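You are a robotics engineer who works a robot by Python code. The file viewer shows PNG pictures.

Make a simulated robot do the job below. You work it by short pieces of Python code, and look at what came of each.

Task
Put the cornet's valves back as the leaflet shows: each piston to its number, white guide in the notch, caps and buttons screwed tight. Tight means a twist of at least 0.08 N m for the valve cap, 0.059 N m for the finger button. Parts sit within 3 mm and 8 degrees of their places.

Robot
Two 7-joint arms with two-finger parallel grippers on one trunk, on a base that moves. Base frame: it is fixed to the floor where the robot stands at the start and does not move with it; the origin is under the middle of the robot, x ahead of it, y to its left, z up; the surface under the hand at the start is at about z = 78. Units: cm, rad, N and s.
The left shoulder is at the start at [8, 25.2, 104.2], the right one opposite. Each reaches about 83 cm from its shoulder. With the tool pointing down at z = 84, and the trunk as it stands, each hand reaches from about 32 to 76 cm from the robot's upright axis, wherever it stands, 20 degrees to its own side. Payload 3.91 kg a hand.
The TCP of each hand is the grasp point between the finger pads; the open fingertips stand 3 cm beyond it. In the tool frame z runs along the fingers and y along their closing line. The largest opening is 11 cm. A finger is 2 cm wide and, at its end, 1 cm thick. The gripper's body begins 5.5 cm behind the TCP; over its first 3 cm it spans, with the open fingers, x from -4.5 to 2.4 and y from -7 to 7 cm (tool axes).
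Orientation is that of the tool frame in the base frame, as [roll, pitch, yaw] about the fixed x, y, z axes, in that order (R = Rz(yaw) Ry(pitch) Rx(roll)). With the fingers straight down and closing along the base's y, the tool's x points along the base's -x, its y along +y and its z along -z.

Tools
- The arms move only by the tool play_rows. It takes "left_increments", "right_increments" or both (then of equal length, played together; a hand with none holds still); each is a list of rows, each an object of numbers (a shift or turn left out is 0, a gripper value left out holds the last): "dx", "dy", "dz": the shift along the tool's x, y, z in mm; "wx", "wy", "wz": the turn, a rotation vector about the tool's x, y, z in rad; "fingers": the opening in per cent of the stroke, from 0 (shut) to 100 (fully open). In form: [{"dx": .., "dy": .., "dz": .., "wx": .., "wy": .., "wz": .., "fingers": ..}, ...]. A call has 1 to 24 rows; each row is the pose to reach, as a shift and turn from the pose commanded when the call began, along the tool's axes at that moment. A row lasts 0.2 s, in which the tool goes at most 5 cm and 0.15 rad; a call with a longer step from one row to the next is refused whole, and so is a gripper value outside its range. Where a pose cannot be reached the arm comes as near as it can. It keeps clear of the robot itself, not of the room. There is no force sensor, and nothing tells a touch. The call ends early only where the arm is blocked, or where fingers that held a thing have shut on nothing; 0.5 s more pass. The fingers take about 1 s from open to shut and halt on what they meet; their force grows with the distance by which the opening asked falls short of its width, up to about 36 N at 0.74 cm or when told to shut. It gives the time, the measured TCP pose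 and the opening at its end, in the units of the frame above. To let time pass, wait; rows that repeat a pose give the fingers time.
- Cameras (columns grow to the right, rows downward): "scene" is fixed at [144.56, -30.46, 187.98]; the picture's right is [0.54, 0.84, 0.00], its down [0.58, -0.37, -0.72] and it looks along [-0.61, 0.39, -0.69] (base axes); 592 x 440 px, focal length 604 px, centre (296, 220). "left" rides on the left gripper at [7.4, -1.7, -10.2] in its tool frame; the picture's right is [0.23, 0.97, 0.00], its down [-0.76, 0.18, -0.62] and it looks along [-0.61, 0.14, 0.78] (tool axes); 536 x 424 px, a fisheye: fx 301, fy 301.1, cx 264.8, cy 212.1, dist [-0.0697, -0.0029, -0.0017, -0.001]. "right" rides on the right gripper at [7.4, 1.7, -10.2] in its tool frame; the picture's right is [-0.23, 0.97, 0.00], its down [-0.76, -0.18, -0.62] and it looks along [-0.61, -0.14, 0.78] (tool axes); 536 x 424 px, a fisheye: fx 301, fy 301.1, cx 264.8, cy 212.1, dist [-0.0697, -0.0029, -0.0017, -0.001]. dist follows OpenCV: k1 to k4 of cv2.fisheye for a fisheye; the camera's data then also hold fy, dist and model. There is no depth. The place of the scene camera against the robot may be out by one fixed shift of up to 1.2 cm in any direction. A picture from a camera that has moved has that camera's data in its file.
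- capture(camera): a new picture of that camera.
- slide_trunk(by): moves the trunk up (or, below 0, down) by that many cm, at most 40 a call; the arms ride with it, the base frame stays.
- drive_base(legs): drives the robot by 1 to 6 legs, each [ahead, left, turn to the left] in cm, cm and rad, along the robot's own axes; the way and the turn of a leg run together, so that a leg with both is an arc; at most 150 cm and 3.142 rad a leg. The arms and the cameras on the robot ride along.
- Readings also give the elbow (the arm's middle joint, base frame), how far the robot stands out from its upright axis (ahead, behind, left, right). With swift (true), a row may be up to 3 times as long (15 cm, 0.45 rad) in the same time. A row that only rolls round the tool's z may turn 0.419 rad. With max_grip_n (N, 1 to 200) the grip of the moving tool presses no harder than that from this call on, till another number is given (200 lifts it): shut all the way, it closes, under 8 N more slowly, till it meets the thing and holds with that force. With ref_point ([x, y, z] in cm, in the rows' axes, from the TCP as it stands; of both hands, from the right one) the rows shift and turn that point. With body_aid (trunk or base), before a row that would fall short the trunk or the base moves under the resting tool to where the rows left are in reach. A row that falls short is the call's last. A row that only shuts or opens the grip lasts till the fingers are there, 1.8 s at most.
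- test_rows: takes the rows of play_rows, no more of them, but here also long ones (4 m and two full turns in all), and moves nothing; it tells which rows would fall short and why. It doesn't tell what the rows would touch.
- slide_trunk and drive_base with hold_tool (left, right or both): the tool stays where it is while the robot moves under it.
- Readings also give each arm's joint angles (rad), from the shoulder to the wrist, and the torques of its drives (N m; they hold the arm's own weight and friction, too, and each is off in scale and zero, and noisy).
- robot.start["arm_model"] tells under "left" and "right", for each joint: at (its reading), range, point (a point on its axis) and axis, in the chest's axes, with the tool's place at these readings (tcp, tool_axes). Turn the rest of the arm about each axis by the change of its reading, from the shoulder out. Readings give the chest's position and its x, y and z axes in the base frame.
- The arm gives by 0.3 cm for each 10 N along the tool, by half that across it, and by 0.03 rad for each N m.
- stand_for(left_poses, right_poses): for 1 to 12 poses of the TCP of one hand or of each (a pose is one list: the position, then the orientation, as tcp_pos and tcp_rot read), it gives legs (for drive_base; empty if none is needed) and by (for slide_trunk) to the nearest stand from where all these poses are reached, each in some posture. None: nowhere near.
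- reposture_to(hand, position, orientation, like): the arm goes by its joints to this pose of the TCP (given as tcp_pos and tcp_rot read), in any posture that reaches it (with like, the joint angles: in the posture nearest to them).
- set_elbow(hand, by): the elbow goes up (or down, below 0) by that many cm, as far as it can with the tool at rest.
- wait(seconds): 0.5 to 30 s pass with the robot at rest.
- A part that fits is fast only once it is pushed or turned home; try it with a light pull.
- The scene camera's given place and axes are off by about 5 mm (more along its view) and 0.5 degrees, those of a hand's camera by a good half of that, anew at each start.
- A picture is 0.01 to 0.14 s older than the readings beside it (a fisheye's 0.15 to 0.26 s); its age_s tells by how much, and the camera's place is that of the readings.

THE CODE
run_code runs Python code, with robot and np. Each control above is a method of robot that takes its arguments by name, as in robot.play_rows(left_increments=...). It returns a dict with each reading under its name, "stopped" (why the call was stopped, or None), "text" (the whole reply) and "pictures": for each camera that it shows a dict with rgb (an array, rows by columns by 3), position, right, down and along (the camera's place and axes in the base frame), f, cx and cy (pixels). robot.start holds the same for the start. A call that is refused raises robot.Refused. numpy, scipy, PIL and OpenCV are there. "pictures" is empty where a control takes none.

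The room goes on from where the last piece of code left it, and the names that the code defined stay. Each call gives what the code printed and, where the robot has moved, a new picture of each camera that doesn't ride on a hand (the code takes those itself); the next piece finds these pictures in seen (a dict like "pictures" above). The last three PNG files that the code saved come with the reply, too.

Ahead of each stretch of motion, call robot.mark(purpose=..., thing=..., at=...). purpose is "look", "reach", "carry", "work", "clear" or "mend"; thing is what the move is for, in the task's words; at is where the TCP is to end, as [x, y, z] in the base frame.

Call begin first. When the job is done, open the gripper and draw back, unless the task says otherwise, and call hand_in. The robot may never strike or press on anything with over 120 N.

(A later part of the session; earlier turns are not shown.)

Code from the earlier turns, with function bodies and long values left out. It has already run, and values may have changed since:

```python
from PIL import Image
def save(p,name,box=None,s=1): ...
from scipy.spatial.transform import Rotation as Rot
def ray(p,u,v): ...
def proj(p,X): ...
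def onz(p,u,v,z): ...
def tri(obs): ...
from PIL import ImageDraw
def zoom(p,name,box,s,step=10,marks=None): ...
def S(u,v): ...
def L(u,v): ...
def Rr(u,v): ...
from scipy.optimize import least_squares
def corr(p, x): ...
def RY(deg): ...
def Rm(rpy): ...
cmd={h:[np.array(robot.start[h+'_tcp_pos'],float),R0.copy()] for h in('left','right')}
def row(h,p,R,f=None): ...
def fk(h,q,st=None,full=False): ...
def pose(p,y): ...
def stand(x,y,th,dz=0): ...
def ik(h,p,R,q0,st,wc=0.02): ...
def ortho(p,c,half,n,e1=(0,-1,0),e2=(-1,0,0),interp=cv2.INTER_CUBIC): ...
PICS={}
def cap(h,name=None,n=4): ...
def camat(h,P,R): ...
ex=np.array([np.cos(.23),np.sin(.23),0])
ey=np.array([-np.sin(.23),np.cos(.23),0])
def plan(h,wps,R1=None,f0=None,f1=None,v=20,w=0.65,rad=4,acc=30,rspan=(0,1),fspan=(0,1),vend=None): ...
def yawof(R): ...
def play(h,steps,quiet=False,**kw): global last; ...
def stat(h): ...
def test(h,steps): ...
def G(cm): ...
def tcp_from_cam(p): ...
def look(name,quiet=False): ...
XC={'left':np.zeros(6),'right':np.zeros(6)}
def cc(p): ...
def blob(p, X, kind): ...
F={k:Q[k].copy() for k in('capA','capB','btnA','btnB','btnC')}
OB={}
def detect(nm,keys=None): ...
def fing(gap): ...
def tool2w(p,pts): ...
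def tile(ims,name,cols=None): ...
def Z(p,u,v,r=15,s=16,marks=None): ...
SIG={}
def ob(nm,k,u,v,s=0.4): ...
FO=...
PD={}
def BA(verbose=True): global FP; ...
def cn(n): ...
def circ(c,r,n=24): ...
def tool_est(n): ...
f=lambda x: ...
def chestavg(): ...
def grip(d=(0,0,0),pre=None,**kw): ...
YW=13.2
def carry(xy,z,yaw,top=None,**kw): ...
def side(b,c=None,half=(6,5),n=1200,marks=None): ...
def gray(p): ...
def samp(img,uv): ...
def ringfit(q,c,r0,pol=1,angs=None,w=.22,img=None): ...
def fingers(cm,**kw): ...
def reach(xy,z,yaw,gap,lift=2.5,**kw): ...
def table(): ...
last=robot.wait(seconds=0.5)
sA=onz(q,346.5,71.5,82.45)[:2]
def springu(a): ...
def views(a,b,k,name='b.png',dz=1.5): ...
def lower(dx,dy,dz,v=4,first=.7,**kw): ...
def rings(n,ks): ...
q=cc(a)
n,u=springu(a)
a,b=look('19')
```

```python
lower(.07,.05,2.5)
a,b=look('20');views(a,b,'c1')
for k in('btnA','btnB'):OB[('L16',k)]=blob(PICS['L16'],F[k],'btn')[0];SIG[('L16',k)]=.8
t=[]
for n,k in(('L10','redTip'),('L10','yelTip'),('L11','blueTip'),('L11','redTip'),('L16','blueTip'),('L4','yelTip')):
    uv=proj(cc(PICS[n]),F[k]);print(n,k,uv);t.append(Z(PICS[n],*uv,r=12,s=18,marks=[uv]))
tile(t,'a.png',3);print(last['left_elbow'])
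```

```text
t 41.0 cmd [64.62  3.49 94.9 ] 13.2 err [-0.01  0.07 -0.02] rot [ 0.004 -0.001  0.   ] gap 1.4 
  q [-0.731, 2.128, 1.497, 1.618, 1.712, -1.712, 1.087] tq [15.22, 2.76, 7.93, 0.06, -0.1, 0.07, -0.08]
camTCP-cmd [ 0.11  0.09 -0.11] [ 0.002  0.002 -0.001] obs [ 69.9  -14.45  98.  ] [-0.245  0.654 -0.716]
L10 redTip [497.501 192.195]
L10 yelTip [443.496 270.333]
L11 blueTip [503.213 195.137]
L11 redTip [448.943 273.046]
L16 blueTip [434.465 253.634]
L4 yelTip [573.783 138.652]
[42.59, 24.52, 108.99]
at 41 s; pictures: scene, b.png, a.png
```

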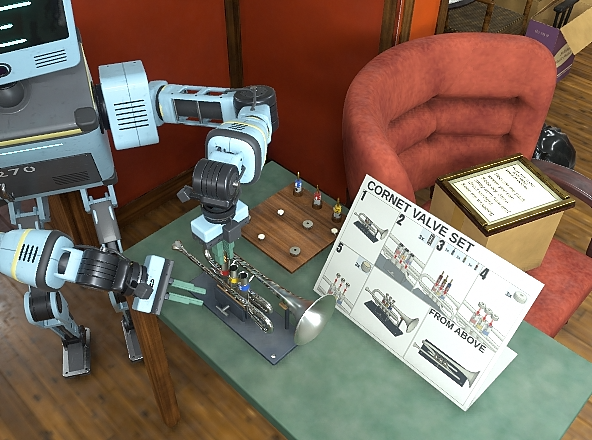

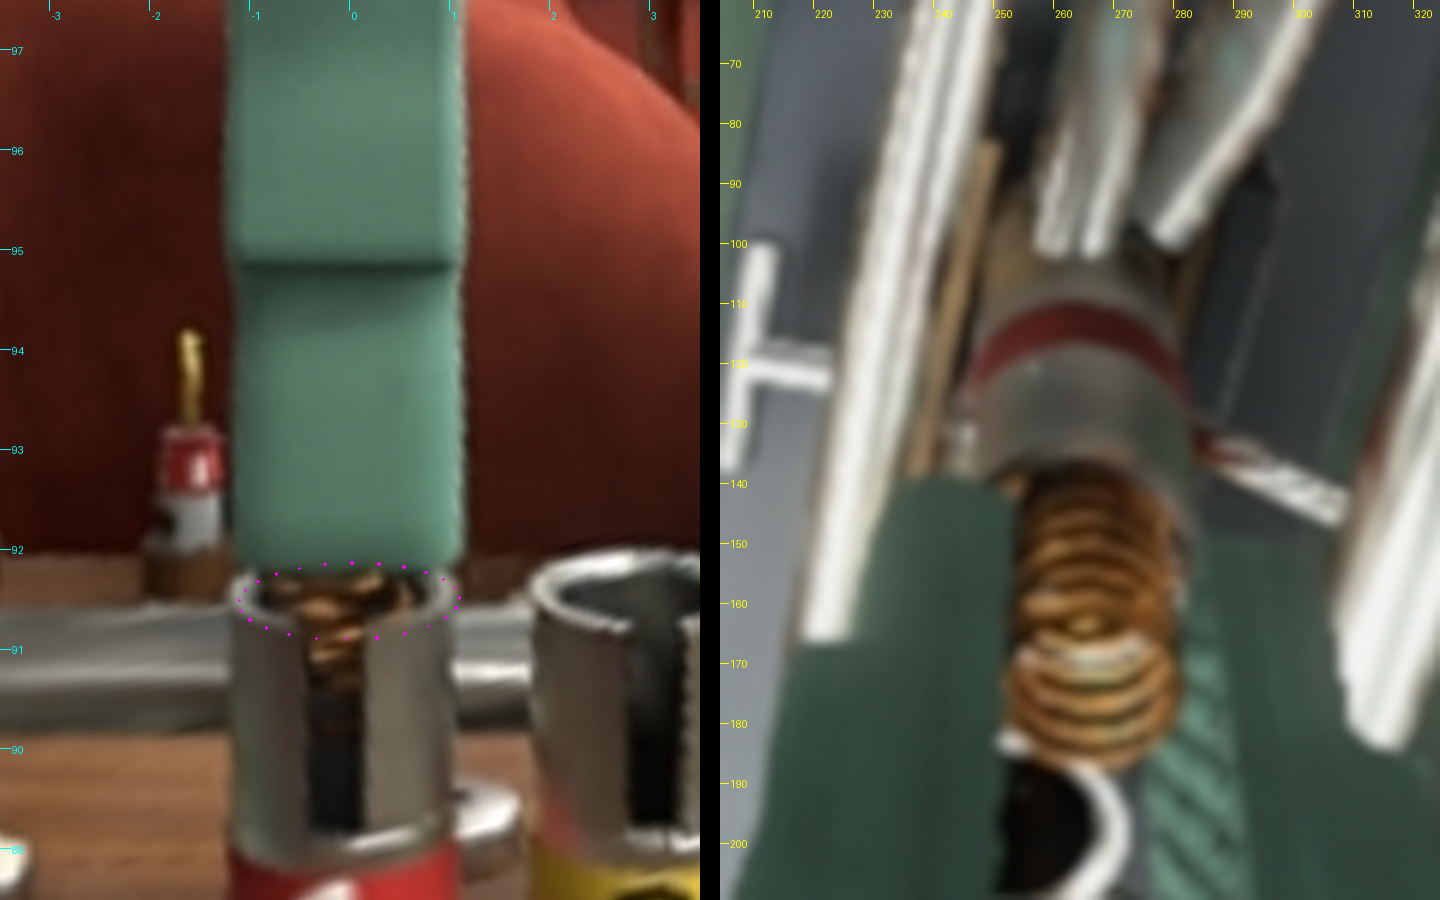

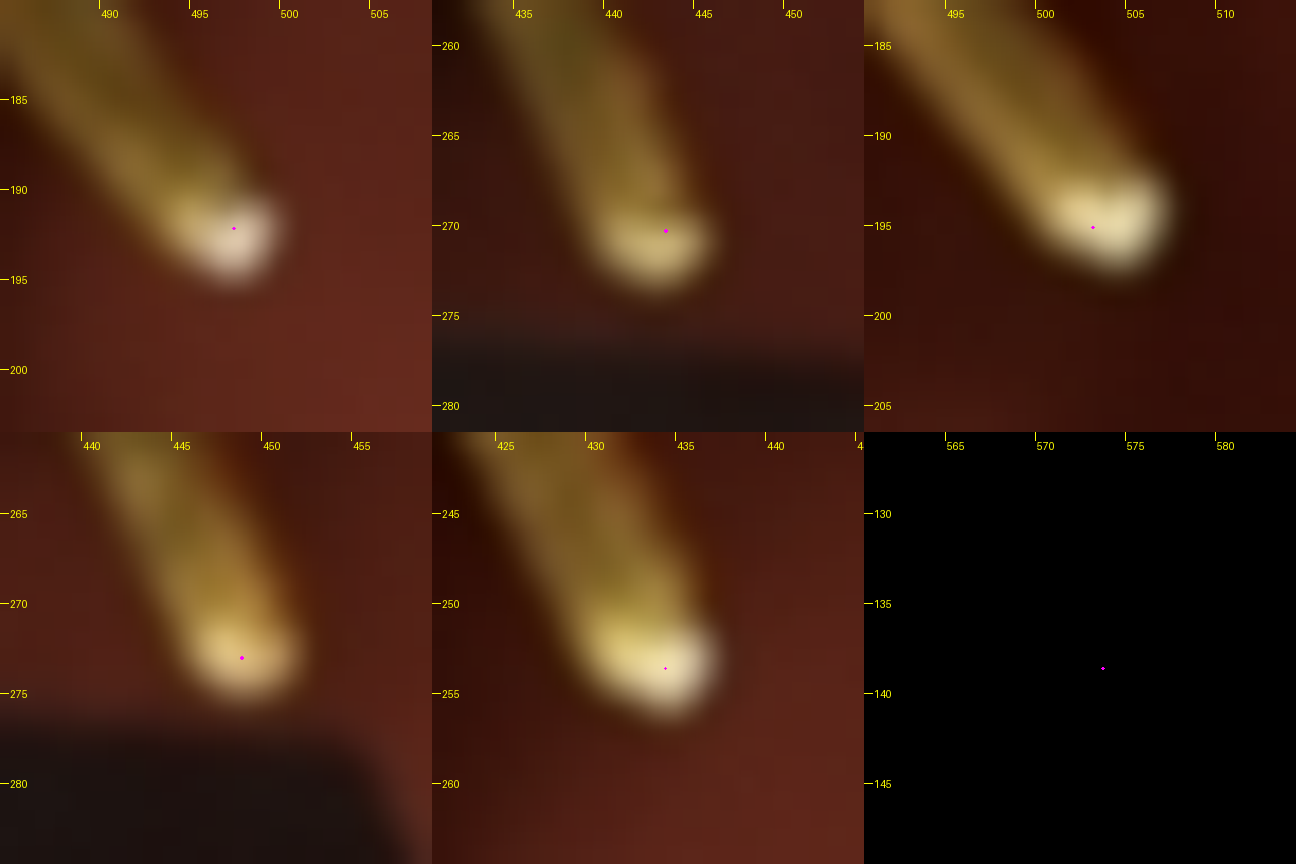

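```python
robot.mark(purpose='clear',thing='valve spring',at=cmd['left'][0].round(1).tolist())
fingers(2.8)
a,b=look('21');views(a,b,'c1','c.png');rings('L21',['c1','c2'])
ob('L10','redTip',497.5,192.6);ob('L10','yelTip',443,271.1);ob('L11','blueTip',504.3,194.6);ob('L11','redTip',449.1,272.7);ob('L16','blueTip',434.2,253.4)
def BA(verbose=True):
    global FP
    ks=sorted({k for _,k in OB});ns=sorted({n for n,_ in OB});keys=[(n,k) for n in ns for k in ks if (n,k) in OB]
    grp={n:([k for m,k in keys if m==n]) for n in ns}
    UVs={n:np.array([OB[(n,k)] for k in grp[n]]) for n in ns};SG={n:np.array([SIG.get((n,k),.25 if k[:3]=='cap' else .4) for k in grp[n]])[:,None] for n in ns}
    def un(x):
        return {'left':x[:6],'right':x[6:12]},x[12:15],{k:x[15+3*i:18+3*i] for i,k in enumerate(ks)},{n:x[15+3*len(ks)+6*i:21+3*len(ks)+6*i] for i,n in enumerate(ns)}
    TW={n:tcp_from_cam(PICS[n]) for n in {f[0] for f in FO}}
    def f(x):
        xc,fp,P,pd=un(x)
        r=[((proj(corr(PICS[n],xc[PICS[n]['hand']]+pd[n]),[P[k] for k in grp[n]])-UVs[n])/SG[n]).ravel() for n in ns]
        for n,s,g,sx,u,v in FO:
            p=PICS[n];r.append((proj(corr(p,xc[p['hand']]),TW[n][0]+TW[n][1]@[sx*(1+fp[0]),s*(g/2+fp[1]),3+fp[2]])-[u,v])/(.4 if sx>0 else 1.))
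        for h in xc:r+=[xc[h][:3]/.006,xc[h][3:]/.3]
        r.append(fp/[.05,.1,.08])
        for n in ns:r+=[pd[n][:3]/.0015,pd[n][3:]/(.1 if n not in('L0','R0','R2','L3') else .15)]
        r.append((P['c1']+P['c3']-2*P['c2'])/.01)
        r.append(np.array([P['c1'][2]-P['c3'][2],P['redTip'][2]-P['yelTip'][2],P['redTip'][2]-P['blueTip'][2],P['capA'][2]-P['capB'][2],P['capA'][2]-P['capC'][2]])/.01)
        return np.concatenate(r)
    x0=np.r_[XC['left'],XC['right'],FP,np.concatenate([F[k] for k in ks]),np.concatenate([PD.get(n,np.zeros(6)) for n in ns])]
    r=least_squares(f,x0,loss='soft_l1',f_scale=2,x_scale='jac',max_nfev=12);xc,FP,P,pd=un(r.x);XC.update(xc);F.update(P);PD.update(pd)
    sd=np.sqrt(np.diag(np.linalg.inv(r.jac.T@r.jac)))
    print('cost',round(r.cost,1),len(r.fun),'XC',{h:v.round(4).tolist() for h,v in XC.items()},'sd',sd[:6].round(4).tolist(),'fp',FP)
    if verbose:
        for i,k in enumerate(ks):print(k,F[k].round(2),sd[15+3*i:18+3*i].round(2))
    for i,key in enumerate(keys):
        if np.abs(r.fun[2*i:2*i+2]).max()>2.5:print('out',key,r.fun[2*i:2*i+2])
BA();table();d=F['c3']-F['c1'];print(np.linalg.norm(d),np.degrees(np.arctan2(d[1],d[0])))
def face(q,c,half=(1.6,4.6),n=160):
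    d=np.array(c)-q['position'];d[2]=0;d/=np.linalg.norm(d);e=np.array([d[1],-d[0],0])
    o=Image.fromarray(ortho(q,c,half,n,e,(0,0,-1)));dr=ImageDraw.Draw(o);dr.text((2,2),'%.0f'%np.degrees(np.arctan2(-d[1],-d[0])),fill='cyan')
    s=(n-1)/2/half[0]
    for z in np.arange(np.ceil(c[2]-half[1]),c[2]+half[1]):Y=(c[2]-z+half[1])*s;dr.line([0,Y,6,Y],fill='cyan');dr.text((7,Y-5),'%g'%z,fill='cyan');dr.point((n/2,Y),fill='cyan')
    return o
t=[]
for k,ns in(('blueTip',['R2','L10','L11','L16']),('redTip',['R2','L10','L11']),('yelTip',['R2','L3','L10'])):
    for n in ns:t.append(face(cn(n),F[k]-[0,0,4],(1.5,5),180))
tile(t,'a.png',5)
```

```text
t 41.5 cmd [64.62  3.49 94.9 ] 13.2 err [-0.01  0.06 -0.04] rot [ 0.004 -0.001  0.   ] gap 2.78 
  q [-0.731, 2.128, 1.497, 1.618, 1.712, -1.712, 1.087] tq [15.51, 2.39, 7.61, -0.04, -0.09, -0.01, -0.15]
camTCP-cmd [ 0.11  0.09 -0.12] [ 0.002  0.002 -0.001] obs [ 69.89 -14.45  98.01] [-0.245  0.654 -0.716]
c1 [ 0.022 -0.089  0.   ] 0.907 0.011
c2 [ 0.059 -0.059  0.   ] 0.871 0.013
cost 39.8 279 XC {'left': [0.0013, 0.0013, 0.0032, -0.0507, 0.2451, 0.196], 'right': [-0.0042, 0.0053, 0.0008, 0.1737, 0.0501, -0.0018]} sd [0.0023, 0.0022, 0.0017, 0.0372, 0.059, 0.0786] fp [-0.024  0.079 -0.035]
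blueTip [43.01 36.06 86.47] [0.06 0.08 0.11]
btnA [47.68 27.82 80.11] [0.06 0.06 0.12]
btnB [52.81 19.11 80.23] [0.06 0.05 0.13]
btnC [60.59 35.64 80.07] [0.08 0.08 0.14]
c1 [64.59  3.56 91.46] [0.05 0.04 0.1 ]
c2 [67.49  4.27 91.46] [0.06 0.04 0.1 ]
c3 [70.4   4.97 91.46] [0.06 0.05 0.1 ]
capA [44.73 19.1  80.12] [0.05 0.05 0.11]
capB [54.92 31.37 80.12] [0.06 0.06 0.11]
capC [61.07 23.75 80.12] [0.07 0.05 0.12]
redTip [49.83 37.64 86.47] [0.06 0.08 0.11]
yelTip [56.64 39.2  86.47] [0.07 0.08 0.11]
out ('L16', 'btnB') [-0.245 -5.358]
L3 [57.6 21.6 91. ] vis-cmd [0.15 0.07 0.37] vis-fk [ 0.01 -0.01  0.35] vis-cam [-0.07 -0.16  0.26] vis-tcp [ 0.   -0.07  0.41] rotfk [0.002 0.    0.001]
L4 [57.6 21.8 83.9] vis-cmd [ 0.07 -0.01  0.05] vis-fk [0.03 0.04 0.11] vis-cam [-0.02 -0.    0.09] vis-tcp [0.17 0.2  0.19] rotfk [0.001 0.    0.001]
L6 [70.3  4.9 97.5] vis-cmd [ 0.01 -0.02  0.16] vis-fk [ 0.02 -0.03  0.25] vis-cam [-0.03  0.03  0.1 ] vis-tcp [-0.01  0.04  0.25] rotfk [ 0.002 -0.001  0.   ]
L10 [55.9 24.9 87.5] vis-cmd [ 0.03  0.02 -0.11] vis-fk [-0.03 -0.04 -0.02] vis-cam [-0.01  0.04 -0.05] vis-tcp [ 0.02 -0.14 -0.04] rotfk [ 0.002 -0.002 -0.001]
L11 [49.3 22.9 87. ] vis-cmd [0.15 0.14 0.08] vis-fk [ 0.05  0.04 -0.07] vis-cam [ 0.08  0.03 -0.04] vis-tcp [-0.    0.03  0.07] rotfk [ 0.002 -0.002  0.   ]
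L15 [67.6  4.  95. ] vis-cmd [ 0.15  0.11 -0.12] vis-fk [ 0.04  0.04 -0.1 ] vis-cam [-0.01 -0.04 -0.1 ] vis-tcp [ 0.08  0.03 -0.07] rotfk [ 0.004  0.001 -0.001]
L16 [43.4 24.6 87. ] vis-cmd [ 0.02 -0.02  0.09] vis-fk [-0.04 -0.1  -0.07] vis-cam [-0.04 -0.01  0.02] vis-tcp [0.07 0.   0.02] rotfk [0.004 0.001 0.   ]
L21 [64.6  3.5 94.9] vis-cmd [ 0.05  0.15 -0.06] vis-fk [0.01 0.04 0.1 ] vis-cam [-0.05  0.05  0.07] vis-tcp [ 0.07  0.09 -0.02] rotfk [ 0.004  0.002 -0.003]
L8 [70.3  5.  95. ] vis-cmd [ 0.04  0.16 -0.04] vis-fk [0.01 0.05 0.  ] vis-cam [ 0.08  0.03 -0.04] vis-tcp [ 0.08 -0.01 -0.09] rotfk [ 0.002 -0.    -0.001]
5.976484057796657 13.650782662414432
at 42 s; pictures: scene, c.png, a.png
```

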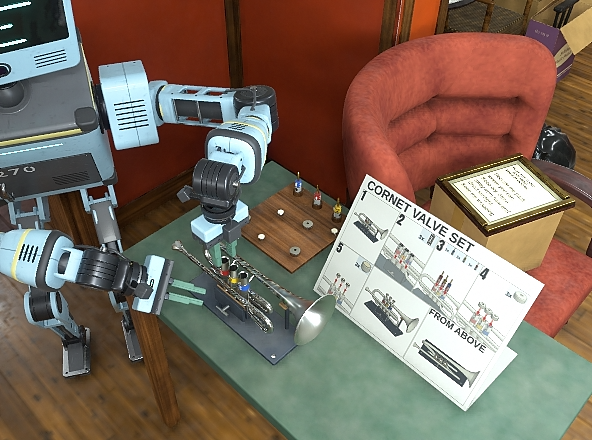

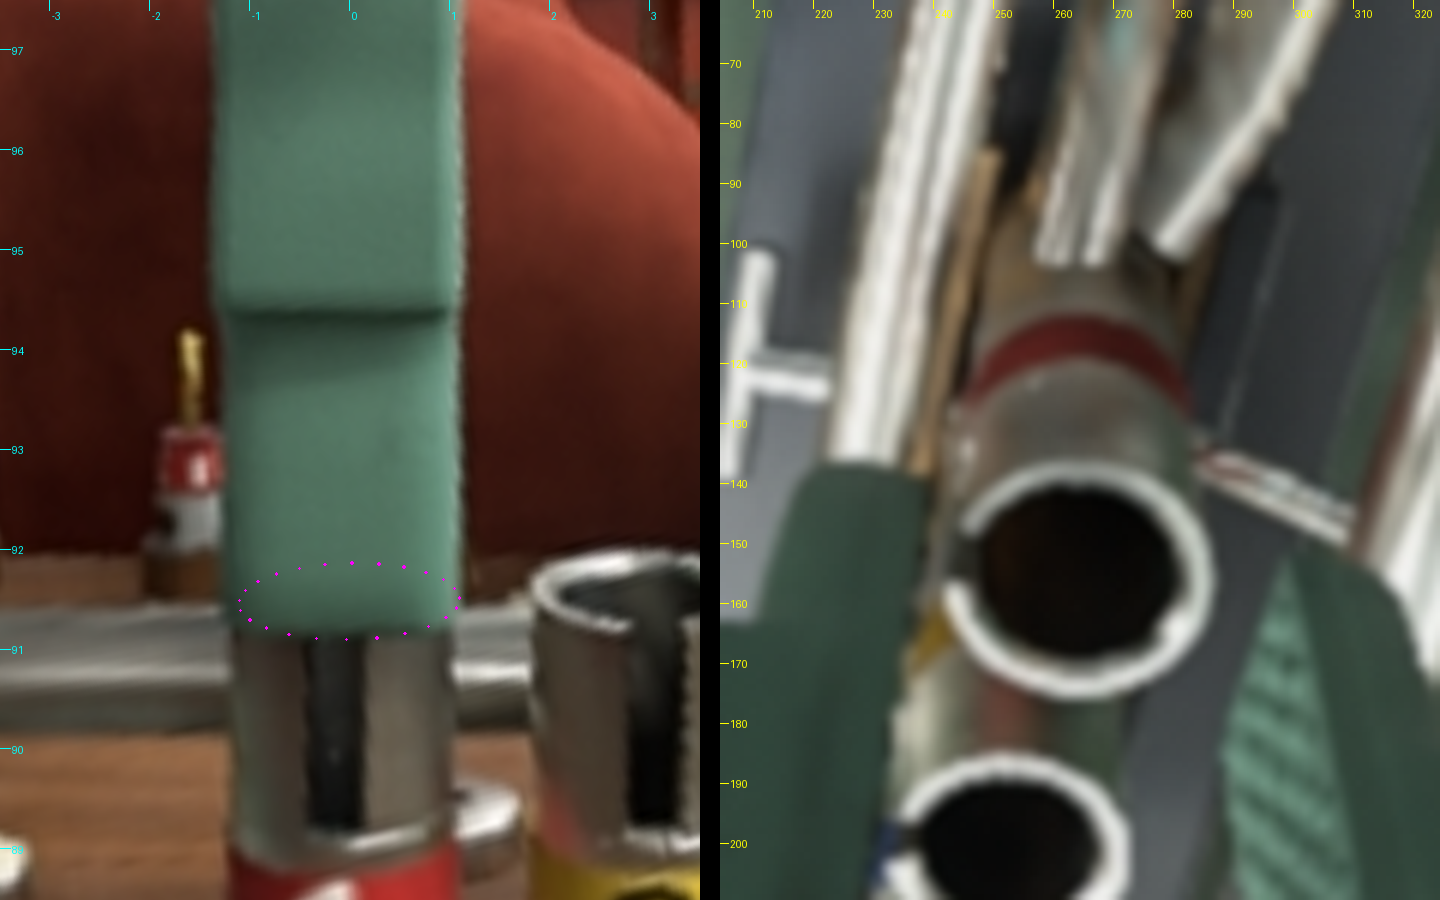

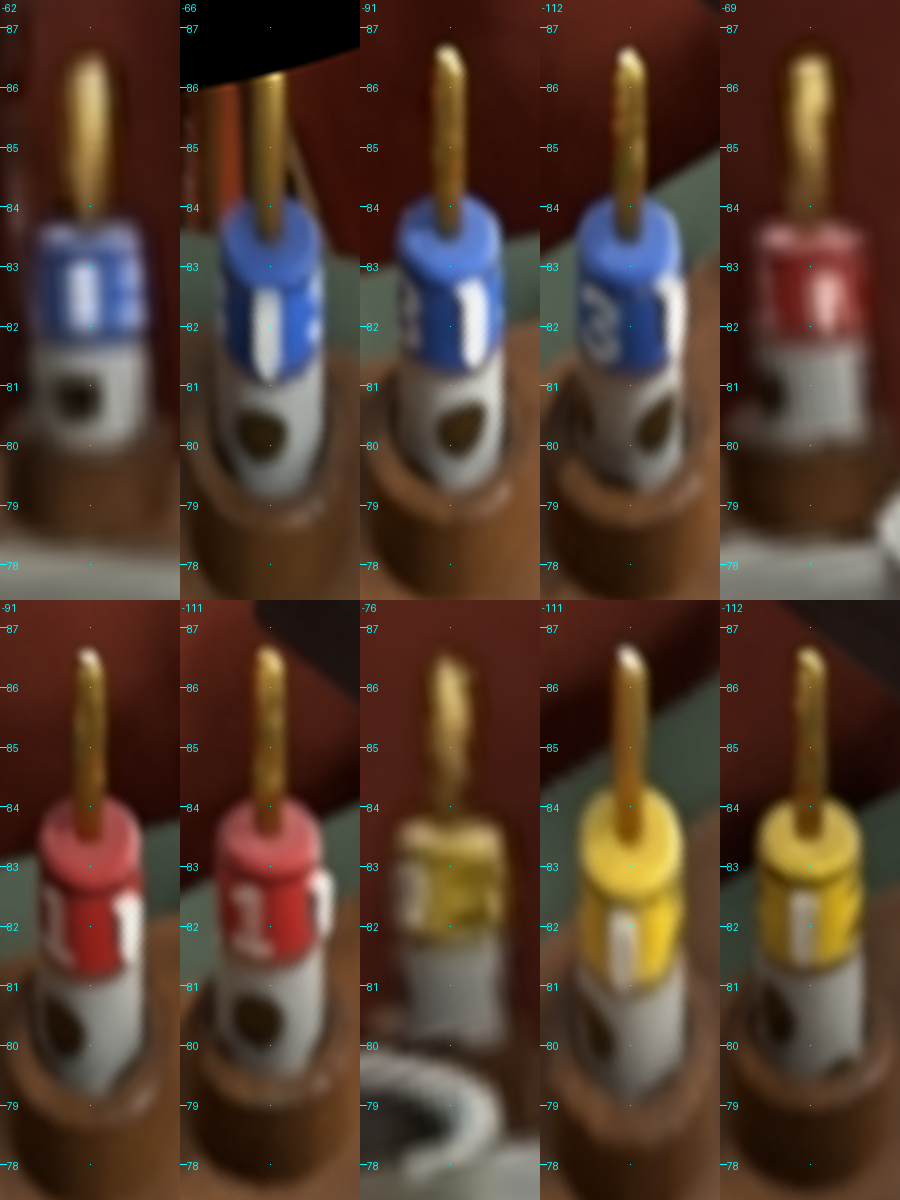

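```python
del OB[('L16','btnB')]
for k in [k for k in OB if k[1][:3]=='btn' and k[0] in('L11','L16')]:del OB[k]
BA(False)
YW=13.65;ex=np.array([np.cos(np.radians(YW)),np.sin(np.radians(YW)),0]);ey=np.array([-ex[1],ex[0],0])
GA={'blueTip':-69,'redTip':-52,'yelTip':-118.7}
k='blueTip';yaw=YW+GA[k]-(YW-90);xy=F[k][:2]-[.06,.06]
test('left',plan('left',[cmd['left'][0]+[0,0,2.5],[*xy,96],[*xy,87.4]],RY(yaw)))
robot.mark(purpose='reach',thing='piston 3',at=[*xy.round(1),87.4])
reach(xy,90.6,yaw,2.2)
a,b=look('22');q=cc(a);print(last['left_elbow'])
def pistonmarks(tip,ga):
    g=np.array([np.cos(np.radians(ga)),np.sin(np.radians(ga)),0]);t=np.array([-g[1],g[0],0])
    return np.vstack([circ(tip,.25,8),circ(tip-[0,0,3],.83),circ(tip-[0,0,7.6],.83)]+[[tip+1.05*g+s*.2*t-[0,0,z]] for s in(-1,1) for z in(3.3,3.9,4.5)])
save(a,'a.png',None,2);zoom(q,'b.png',(220,100,320,200),10,marks=proj(q,pistonmarks(F[k],GA[k])))
```

```text
cost 29.6 271 XC {'left': [0.001, 0.0008, 0.0031, -0.0419, 0.2331, 0.2059], 'right': [-0.0041, 0.0053, 0.0009, 0.1733, 0.0424, 0.0128]} sd [0.0024, 0.0023, 0.0017, 0.0376, 0.0589, 0.0785] fp [-0.024  0.079 -0.025]
every row is in reach
t 45.5 cmd [42.95 36.02 90.6 ] 21.0 err [ 0.09  0.16 -0.05] rot [ 0.003 -0.002 -0.003] gap 2.18 
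  q [-0.737, 1.105, 1.6, 1.911, 1.545, -1.845, 0.478] tq [0.28, 3.46, 7.03, 1.39, -0.19, 0.07, -0.17]
camTCP-cmd [ 0.07  0.2  -0.08] [ 0.002 -0.002 -0.005] obs [ 69.89 -14.45  98.01] [-0.245  0.654 -0.716]
[13.35, 36.67, 101.38]
at 45 s; pictures: scene, a.png, b.png
```

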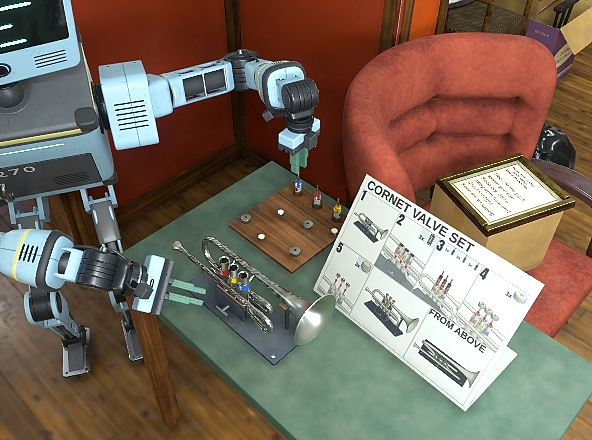

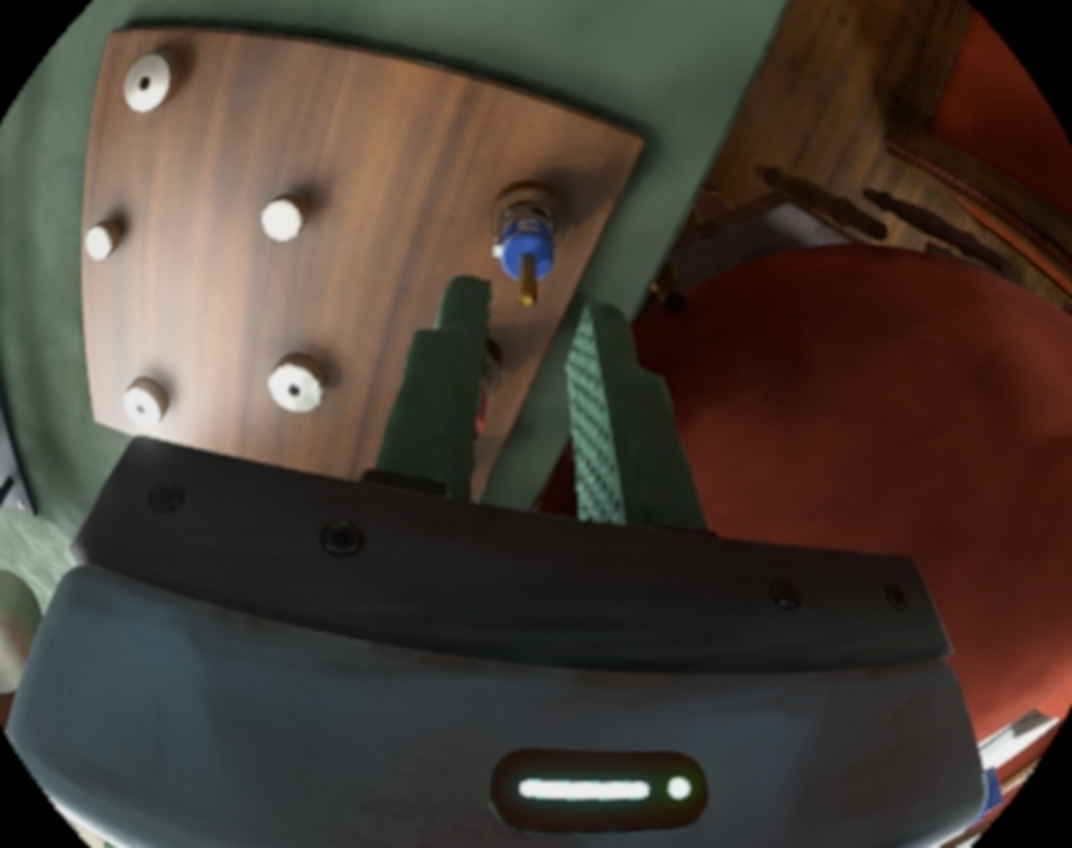

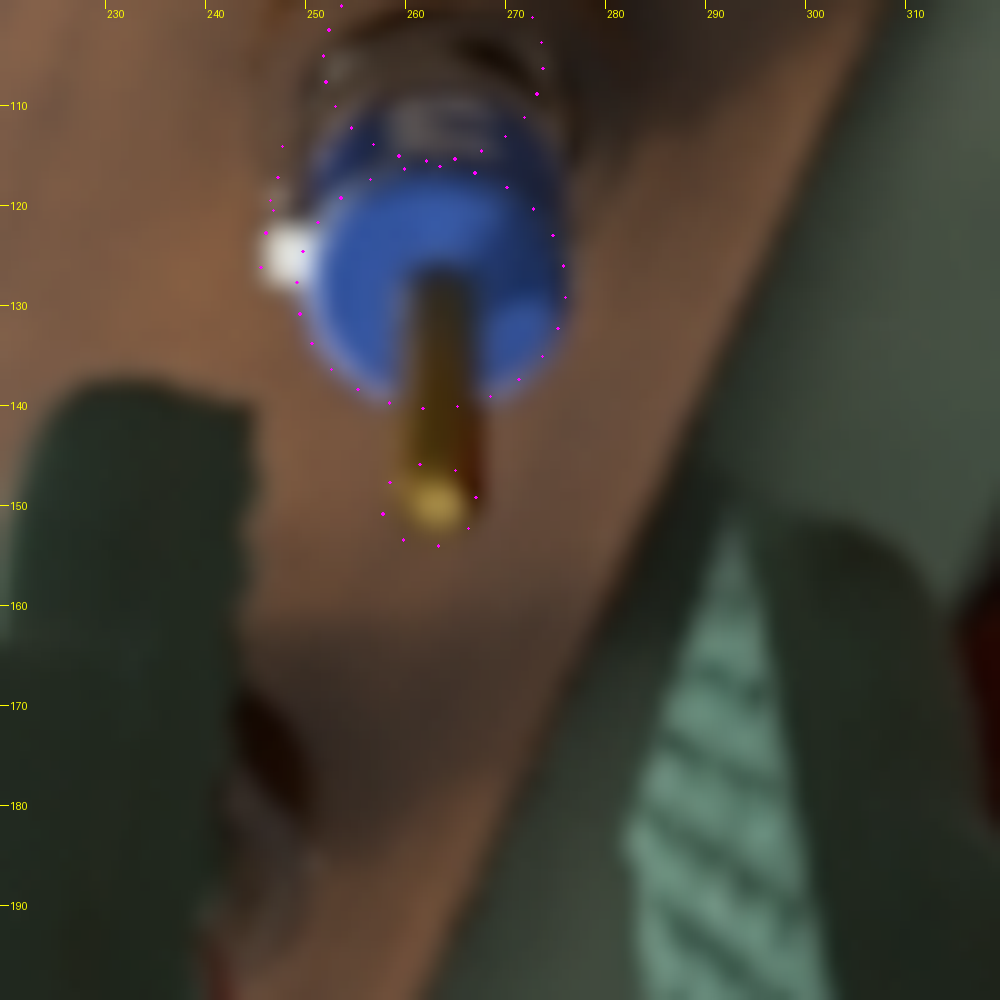

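```python
def toolcam():
    q=camat('left',np.zeros(3),np.eye(3));return corr(q,XC['left'])
def intool(u,v,z): return onz(toolcam(),u,v,z)
print(intool(263.2,150,90.55-86.47),proj(toolcam(),[[0,0,z] for z in(0,1,2,3,4,5,8)]))
ob('L22','blueTip',263.2,150.,.3)
for kk in('capA','capB'):
    r=blob(a,F[kk],'cap');print(r);OB[('L22',kk)]=r[0]
d=intool(263.2,150,4.08);d[2]=0
play('left',plan('left',[cmd['left'][0]+cmd['left'][1]@d-[0,0,3.15]],v=8,acc=15,f1=G(1.6)))
a,b=look('23');zoom(a,'a.png',(220,105,320,205),10,marks=proj(toolcam(),np.vstack([circ([0,0,1],.25,8),circ([0,0,4],.83)])))
```

```text
[ 0.08  -0.094  4.08 ] [[264.811 196.26 ]
 [264.749 183.15 ]
 [264.695 171.606]
 [264.647 161.399]
 [264.604 152.333]
 [264.565 144.244]
 [264.472 124.573]]
None
Traceback (most recent call last):
  File "code35", line 8, in <module>
    r=blob(a,F[kk],'cap');print(r);OB[('L22',kk)]=r[0]
                                                  ~^^^
TypeError: 'NoneType' object is not subscriptable
at 45 s; pictures: none, as the robot has not moved
```

```python
ob('L22','capA',72,40.8,.5);ob('L22','capB',146.7,195,.5)
d=intool(263.2,150,4.08);d[2]=0
play('left',plan('left',[cmd['left'][0]+cmd['left'][1]@d-[0,0,3.15]],v=8,acc=15,f1=G(1.6)))
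a,b=look('23');zoom(a,'a.png',(220,105,320,205),10,marks=proj(toolcam(),np.vstack([circ([0,0,1],.25,8),circ([0,0,4],.83)])))
```

```text
t 46.7 cmd [42.91 35.9  87.45] 21.0 err [ 0.11  0.31 -0.12] rot [ 0.002 -0.004  0.   ] gap 1.6 
  q [-0.738, 1.082, 1.506, 1.923, 1.511, -1.756, 0.48] tq [-0.22, 4.58, 7.8, 1.31, -0.02, 0.03, -0.16]
camTCP-cmd [ 0.18  0.18 -0.02] [ 0.002 -0.001  0.001] obs [ 69.89 -14.44  98.01] [-0.245  0.654 -0.716]
at 47 s; pictures: scene, a.png
```

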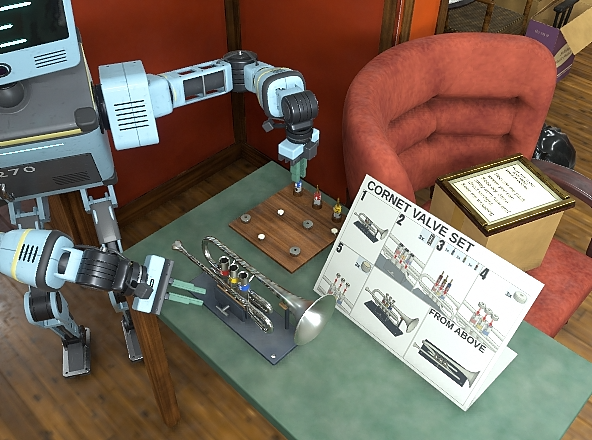

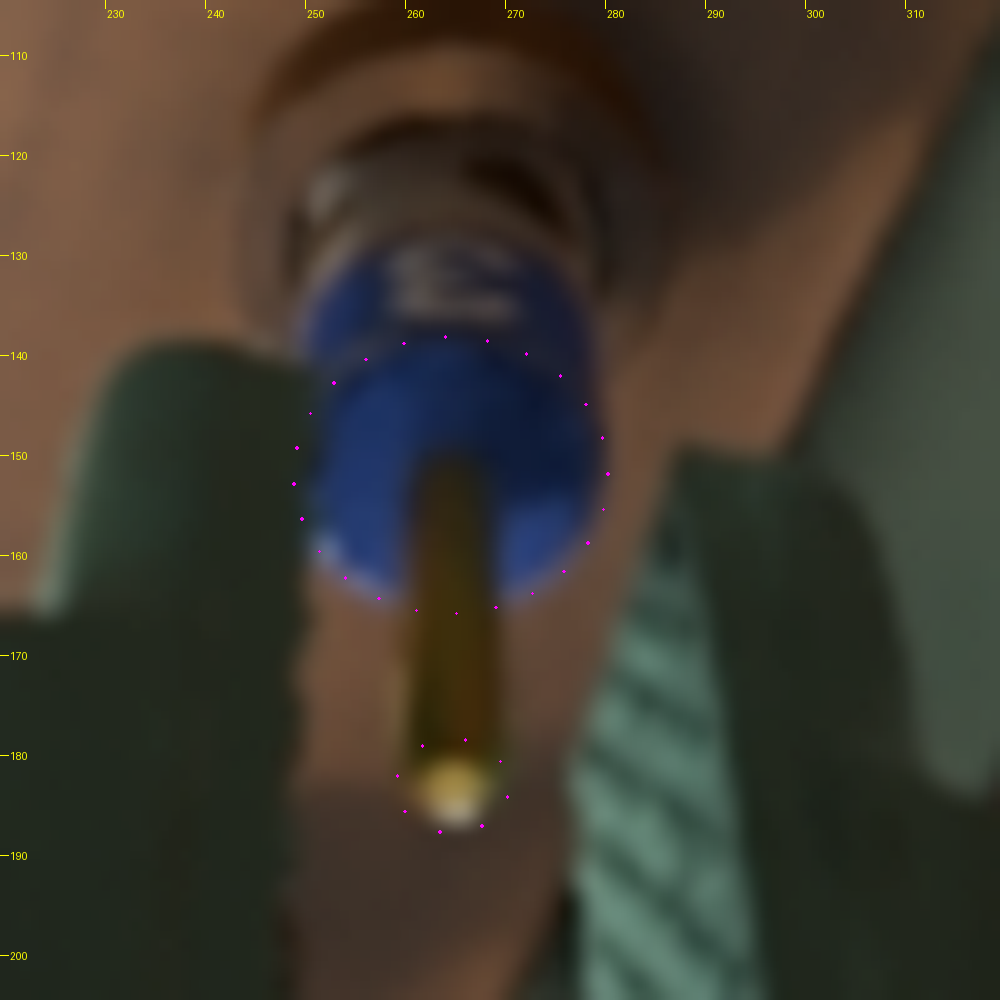

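```python
grip(max_grip_n=15);assert .2<last['left_finger_gap']<.6
a,b=look('24');z1=zoom(a,None,(225,105,305,205),7)
robot.mark(purpose='carry',thing='piston 3',at=[70.4,5.0,95.4])
carry(F['c3'][:2]-[.03,.05],100.8,YW,acc=22)
a,b=look('25')
tile([z1,zoom(a,None,(225,105,305,205),7)],'a.png')
def views2(a,b,k,name='b.png',dz=2.):
    tile([side(b,F[k]+[0,0,dz],(2.8,5),560,marks=circ(F[k],1.1)),zoom(a,None,(220,60,310,185),8)],name)
views2(a,b,'c3')
```

```text
t 47.7 cmd [42.91 35.9  87.45] 21.0 err [ 0.09  0.26 -0.12] rot [ 0.002 -0.004  0.   ] gap 0.39 
  q [-0.737, 1.082, 1.506, 1.925, 1.511, -1.756, 0.482] tq [0.1, 4.65, 7.39, 1.81, -0.07, -0.07, -0.09]
camTCP-cmd [ 0.16  0.13 -0.01] [ 0.002 -0.001  0.001] obs [ 69.89 -14.45  98.01] [-0.245  0.654 -0.716]
clock: 49.7
left_tcp_pos: [47.68, 30.87, 101.55]
left_tcp_rot: [-3.141, 0.009, -2.805]
left_finger_gap: 0.39
left_joint angles: [-1.18, 1.335, 2.225, 1.824, 1.74, -2.002, 0.656]
left_joint torques: [3.78, -2.97, 7.15, 0.27, -0.19, 0.04, -0.14]
left_elbow: [20.32, 36.69, 107.04]
left hand out of reach, approached as far as the arm can: row 7 (row 7: joint 1, 6 at its end (1 is at the shoulder); short by 1.0 cm and 0.0 rad)
right_tcp_pos: [67.09, -6.04, 89.1]
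right_tcp_rot: [-2.303, -0.727, 0.106]
right_finger_gap: 1.27
right_joint angles: [2.091, -0.265, -1.679, 0.827, -1.004, 0.497, 0.052]
right_joint torques: [20.78, -0.77, 5.84, 1.43, 0.06, -0.7, 0.01]
right_elbow: [37.8, -42.06, 102.09]
left joints allow a turn about the tool's z of: [3.665, -2.269]
trunk travel left (down, up): [-30.3, 21.1]
robot x, y, heading: [2.75, -18.59, -0.252]
stands out: [66.0, 31.5, 65.8, 31.9]
chest position: [9.3, -20.41, 105.27]
chest axes: [[0.8086, -0.2065, -0.5509], [0.2474, 0.9689, 0.0], [0.5337, -0.1363, 0.8346]]
Traceback (most recent call last):
  File "code37", line 5, in <module>
    carry(F['c3'][:2]-[.03,.05],100.8,YW,acc=22)
    ~~~~~^^^^^^^^^^^^^^^^^^^^^^^^^^^^^^^^^^^^^^^
  File "code21", line 5, in carry
    play('left',plan('left',[[p[0],p[1],top-1],[xy[0],xy[1],top],[xy[0],xy[1],z]],RY(yaw),rad=[8,2.5],rspan=(.15,.9),**kw))
    ~~~~^^^^^^^^^^^^^^^^^^^^^^^^^^^^^^^^^^^^^^^^^^^^^^^^^^^^^^^^^^^^^^^^^^^^^^^^^^^^^^^^^^^^^^^^^^^^^^^^^^^^^^^^^^^^^^^^^^^
  File "code12", line 39, in play
    print(last['text']);raise RuntimeError('stopped: '+str(last['stopped']))
                        ^^^^^^^^^^^^^^^^^^^^^^^^^^^^^^^^^^^^^^^^^^^^^^^^^^^^
RuntimeError: stopped: None
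at 50 s; pictures: scene
```

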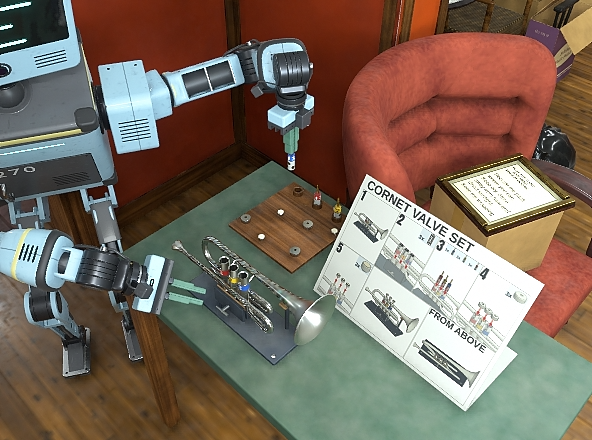

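```python
p=np.array([42.91,35.9,87.45]);cmd['left']=[p,RY(21)];xy=F['c3'][:2]-[.03,.05]
old=plan('left',[[p[0],p[1],101.8],[*xy,102.8],[*xy,100.8]],RY(YW),rad=[8,2.5],rspan=(.15,.9),acc=22)
print(old[5][0],old[6][0],yawof(old[6][1]))
P,R=fk('left',last['left_joint angles'],chestavg());print(P,Rot.from_matrix(R).as_euler('xyz'),yawof(R))
a=cap('left');print(tcp_from_cam(a)[0],Rot.from_matrix(tcp_from_cam(a)[1]).as_euler('xyz'))
tile([zoom(PICS['L24'],None,(225,105,305,205),7),zoom(a,None,(225,105,305,205),7)],'a.png')
cmd['left']=[P.copy(),Rm(last['left_tcp_rot'])]
for zz in(101.5,100,99):
    st=plan('left',[[53,24.5,zz],[68,8,103.2],[*xy,102.6]],RY(YW),rad=[4,3],acc=22,v=15)
    test('left',st)
```

```text
[ 45.578  32.891 101.219] [ 48.148  29.994 101.989] 18.964541846563787
[ 47.655  30.844 101.576] [-3.14   0.007 -2.805] 19.286658470845364
[ 47.704  30.779 101.493] [-3.139  0.007 -2.807]
left hand would fall short: row 3, 4, 5, 6, 7, 8, 9, 10, 11, 12, 13, 14 (row 3: joint 1, 6 at its end (1 is at the shoulder); short by 2.3 cm and 0.0 rad; another posture of the arm reaches the last pose; with body_aid the robot looks for a place from which the rows are in reach)
left hand would fall short: row 5, 6, 7 (row 5: joint 1, 6 at its end (1 is at the shoulder); short by 2.0 cm and 0.0 rad; another posture of the arm reaches the last pose; with body_aid the robot looks for a place from which the rows are in reach)
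every row is in reach
at 50 s; pictures: scene, a.png
```

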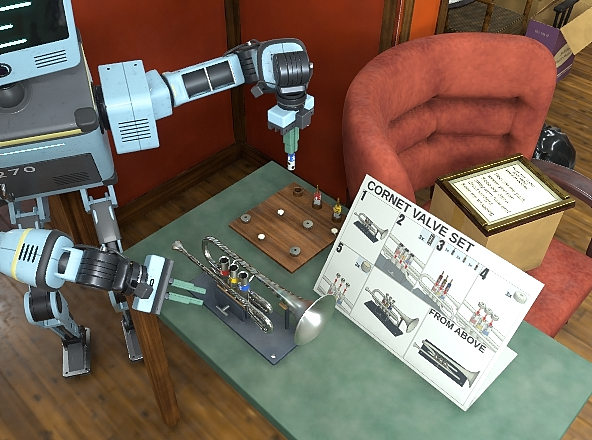

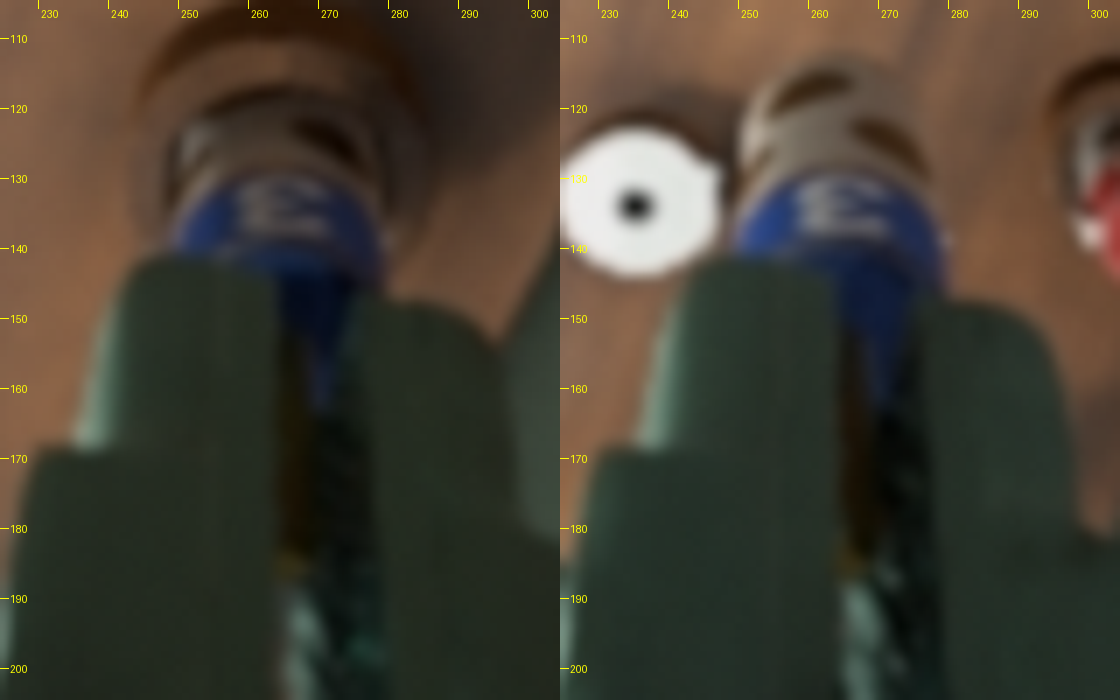

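```python
def ok(h,steps):
    idx=np.unique(np.round(np.linspace(0,len(steps)-1,min(24,len(steps)))).astype(int))
    t=robot.test_rows(**{h+'_increments':[row(h,*steps[i]) for i in idx]})['text']
    if not t.startswith('every'):print(t)
    return t.startswith('every')
st=plan('left',[[53,24.5,98.3],[68,8,103.0],[*xy,102.2]],RY(YW),rad=[4,3],acc=22,v=15)
assert ok('left',st)
play('left',st)
a,b=look('25');P,R=fk('left',last['left_joint angles'],chestavg());print(P-cmd['left'][0],Rot.from_matrix(R@cmd['left'][1].T).as_rotvec(),last['left_elbow'])
def views2(a,b,k,name='b.png',dz=2.):
    tile([side(b,F[k]+[0,0,dz],(2.8,5),560,marks=circ(F[k],1.1)),zoom(a,None,(220,60,310,185),8)],name)
views2(a,b,'c3',dz=3)
```

```text
t 53.2 cmd [ 70.38   4.92 102.2 ] 13.6 err [-0.11  0.09 -0.12] rot [-0.009  0.004 -0.007] gap 0.39 
  q [-0.532, 2.304, 1.333, 1.218, 1.827, -1.772, 0.855] tq [18.03, 3.74, 7.03, -0.28, -0.05, -0.01, -0.09]
camTCP-cmd [-0.12  0.13 -0.05] [-0.008  0.005 -0.007] obs [ 69.9  -14.44  98.01] [-0.245  0.654 -0.716]
[-0.091  0.062  0.053] [-0.008  0.004 -0.005] [44.46, 20.24, 114.08]
at 53 s; pictures: scene, b.png
```

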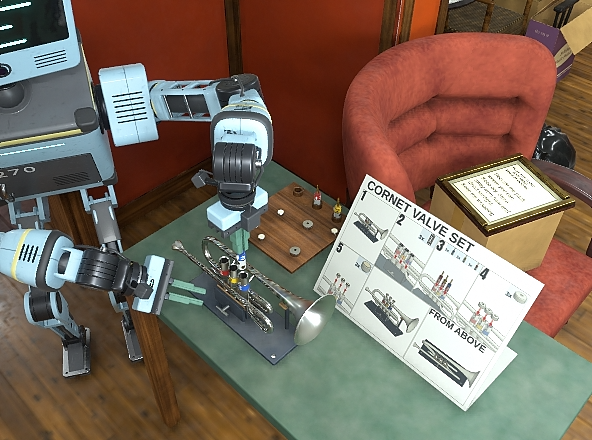

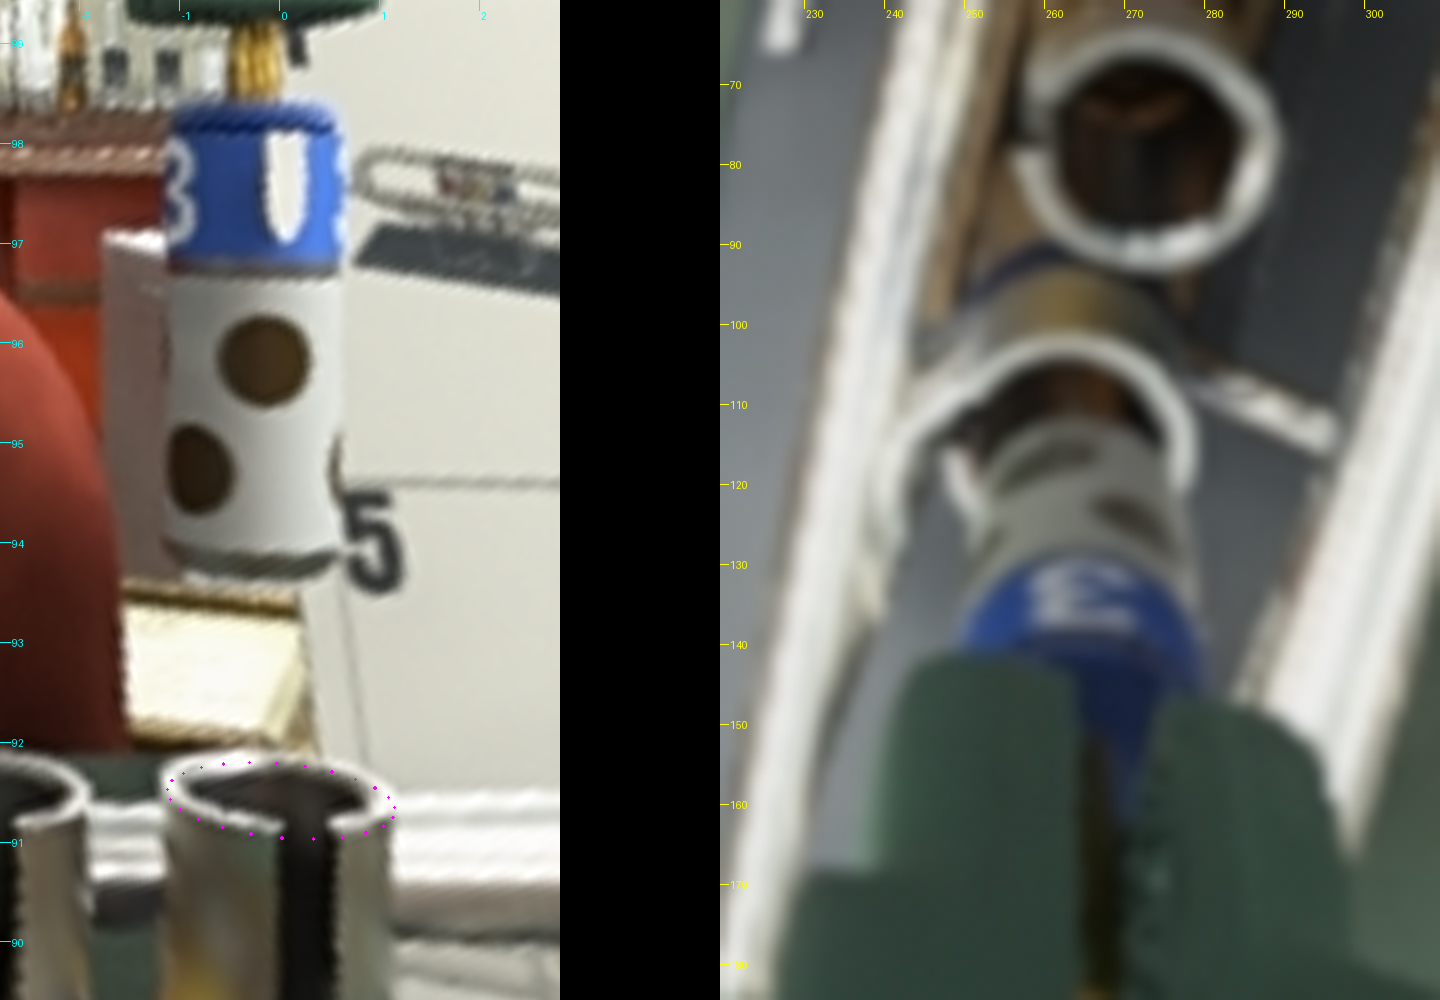

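```python
cmd['left']=[cmd['left'][0]+[-.1,.04,0],Rot.from_rotvec([-.008,.004,-.006]).as_matrix()@cmd['left'][1]]
lower(.14,-.15,1.8,R1=RY(YW))
a,b=look('26');views2(a,b,'c3',dz=2)
```

```text
t 54.5 cmd [ 70.45   4.85 100.4 ] 13.6 err [-0.1  -0.03 -0.04] rot [0.    0.001 0.002] gap 0.39 
  q [-0.553, 2.293, 1.318, 1.25, 1.815, -1.735, 0.876] tq [17.74, 3.5, 7.24, -0.68, -0.05, 0.05, -0.14]
camTCP-cmd [-0.22 -0.11 -0.07] [-0.001  0.003  0.004] obs [ 69.9  -14.45  98.  ] [-0.245  0.654 -0.716]
at 55 s; pictures: scene, b.png
```

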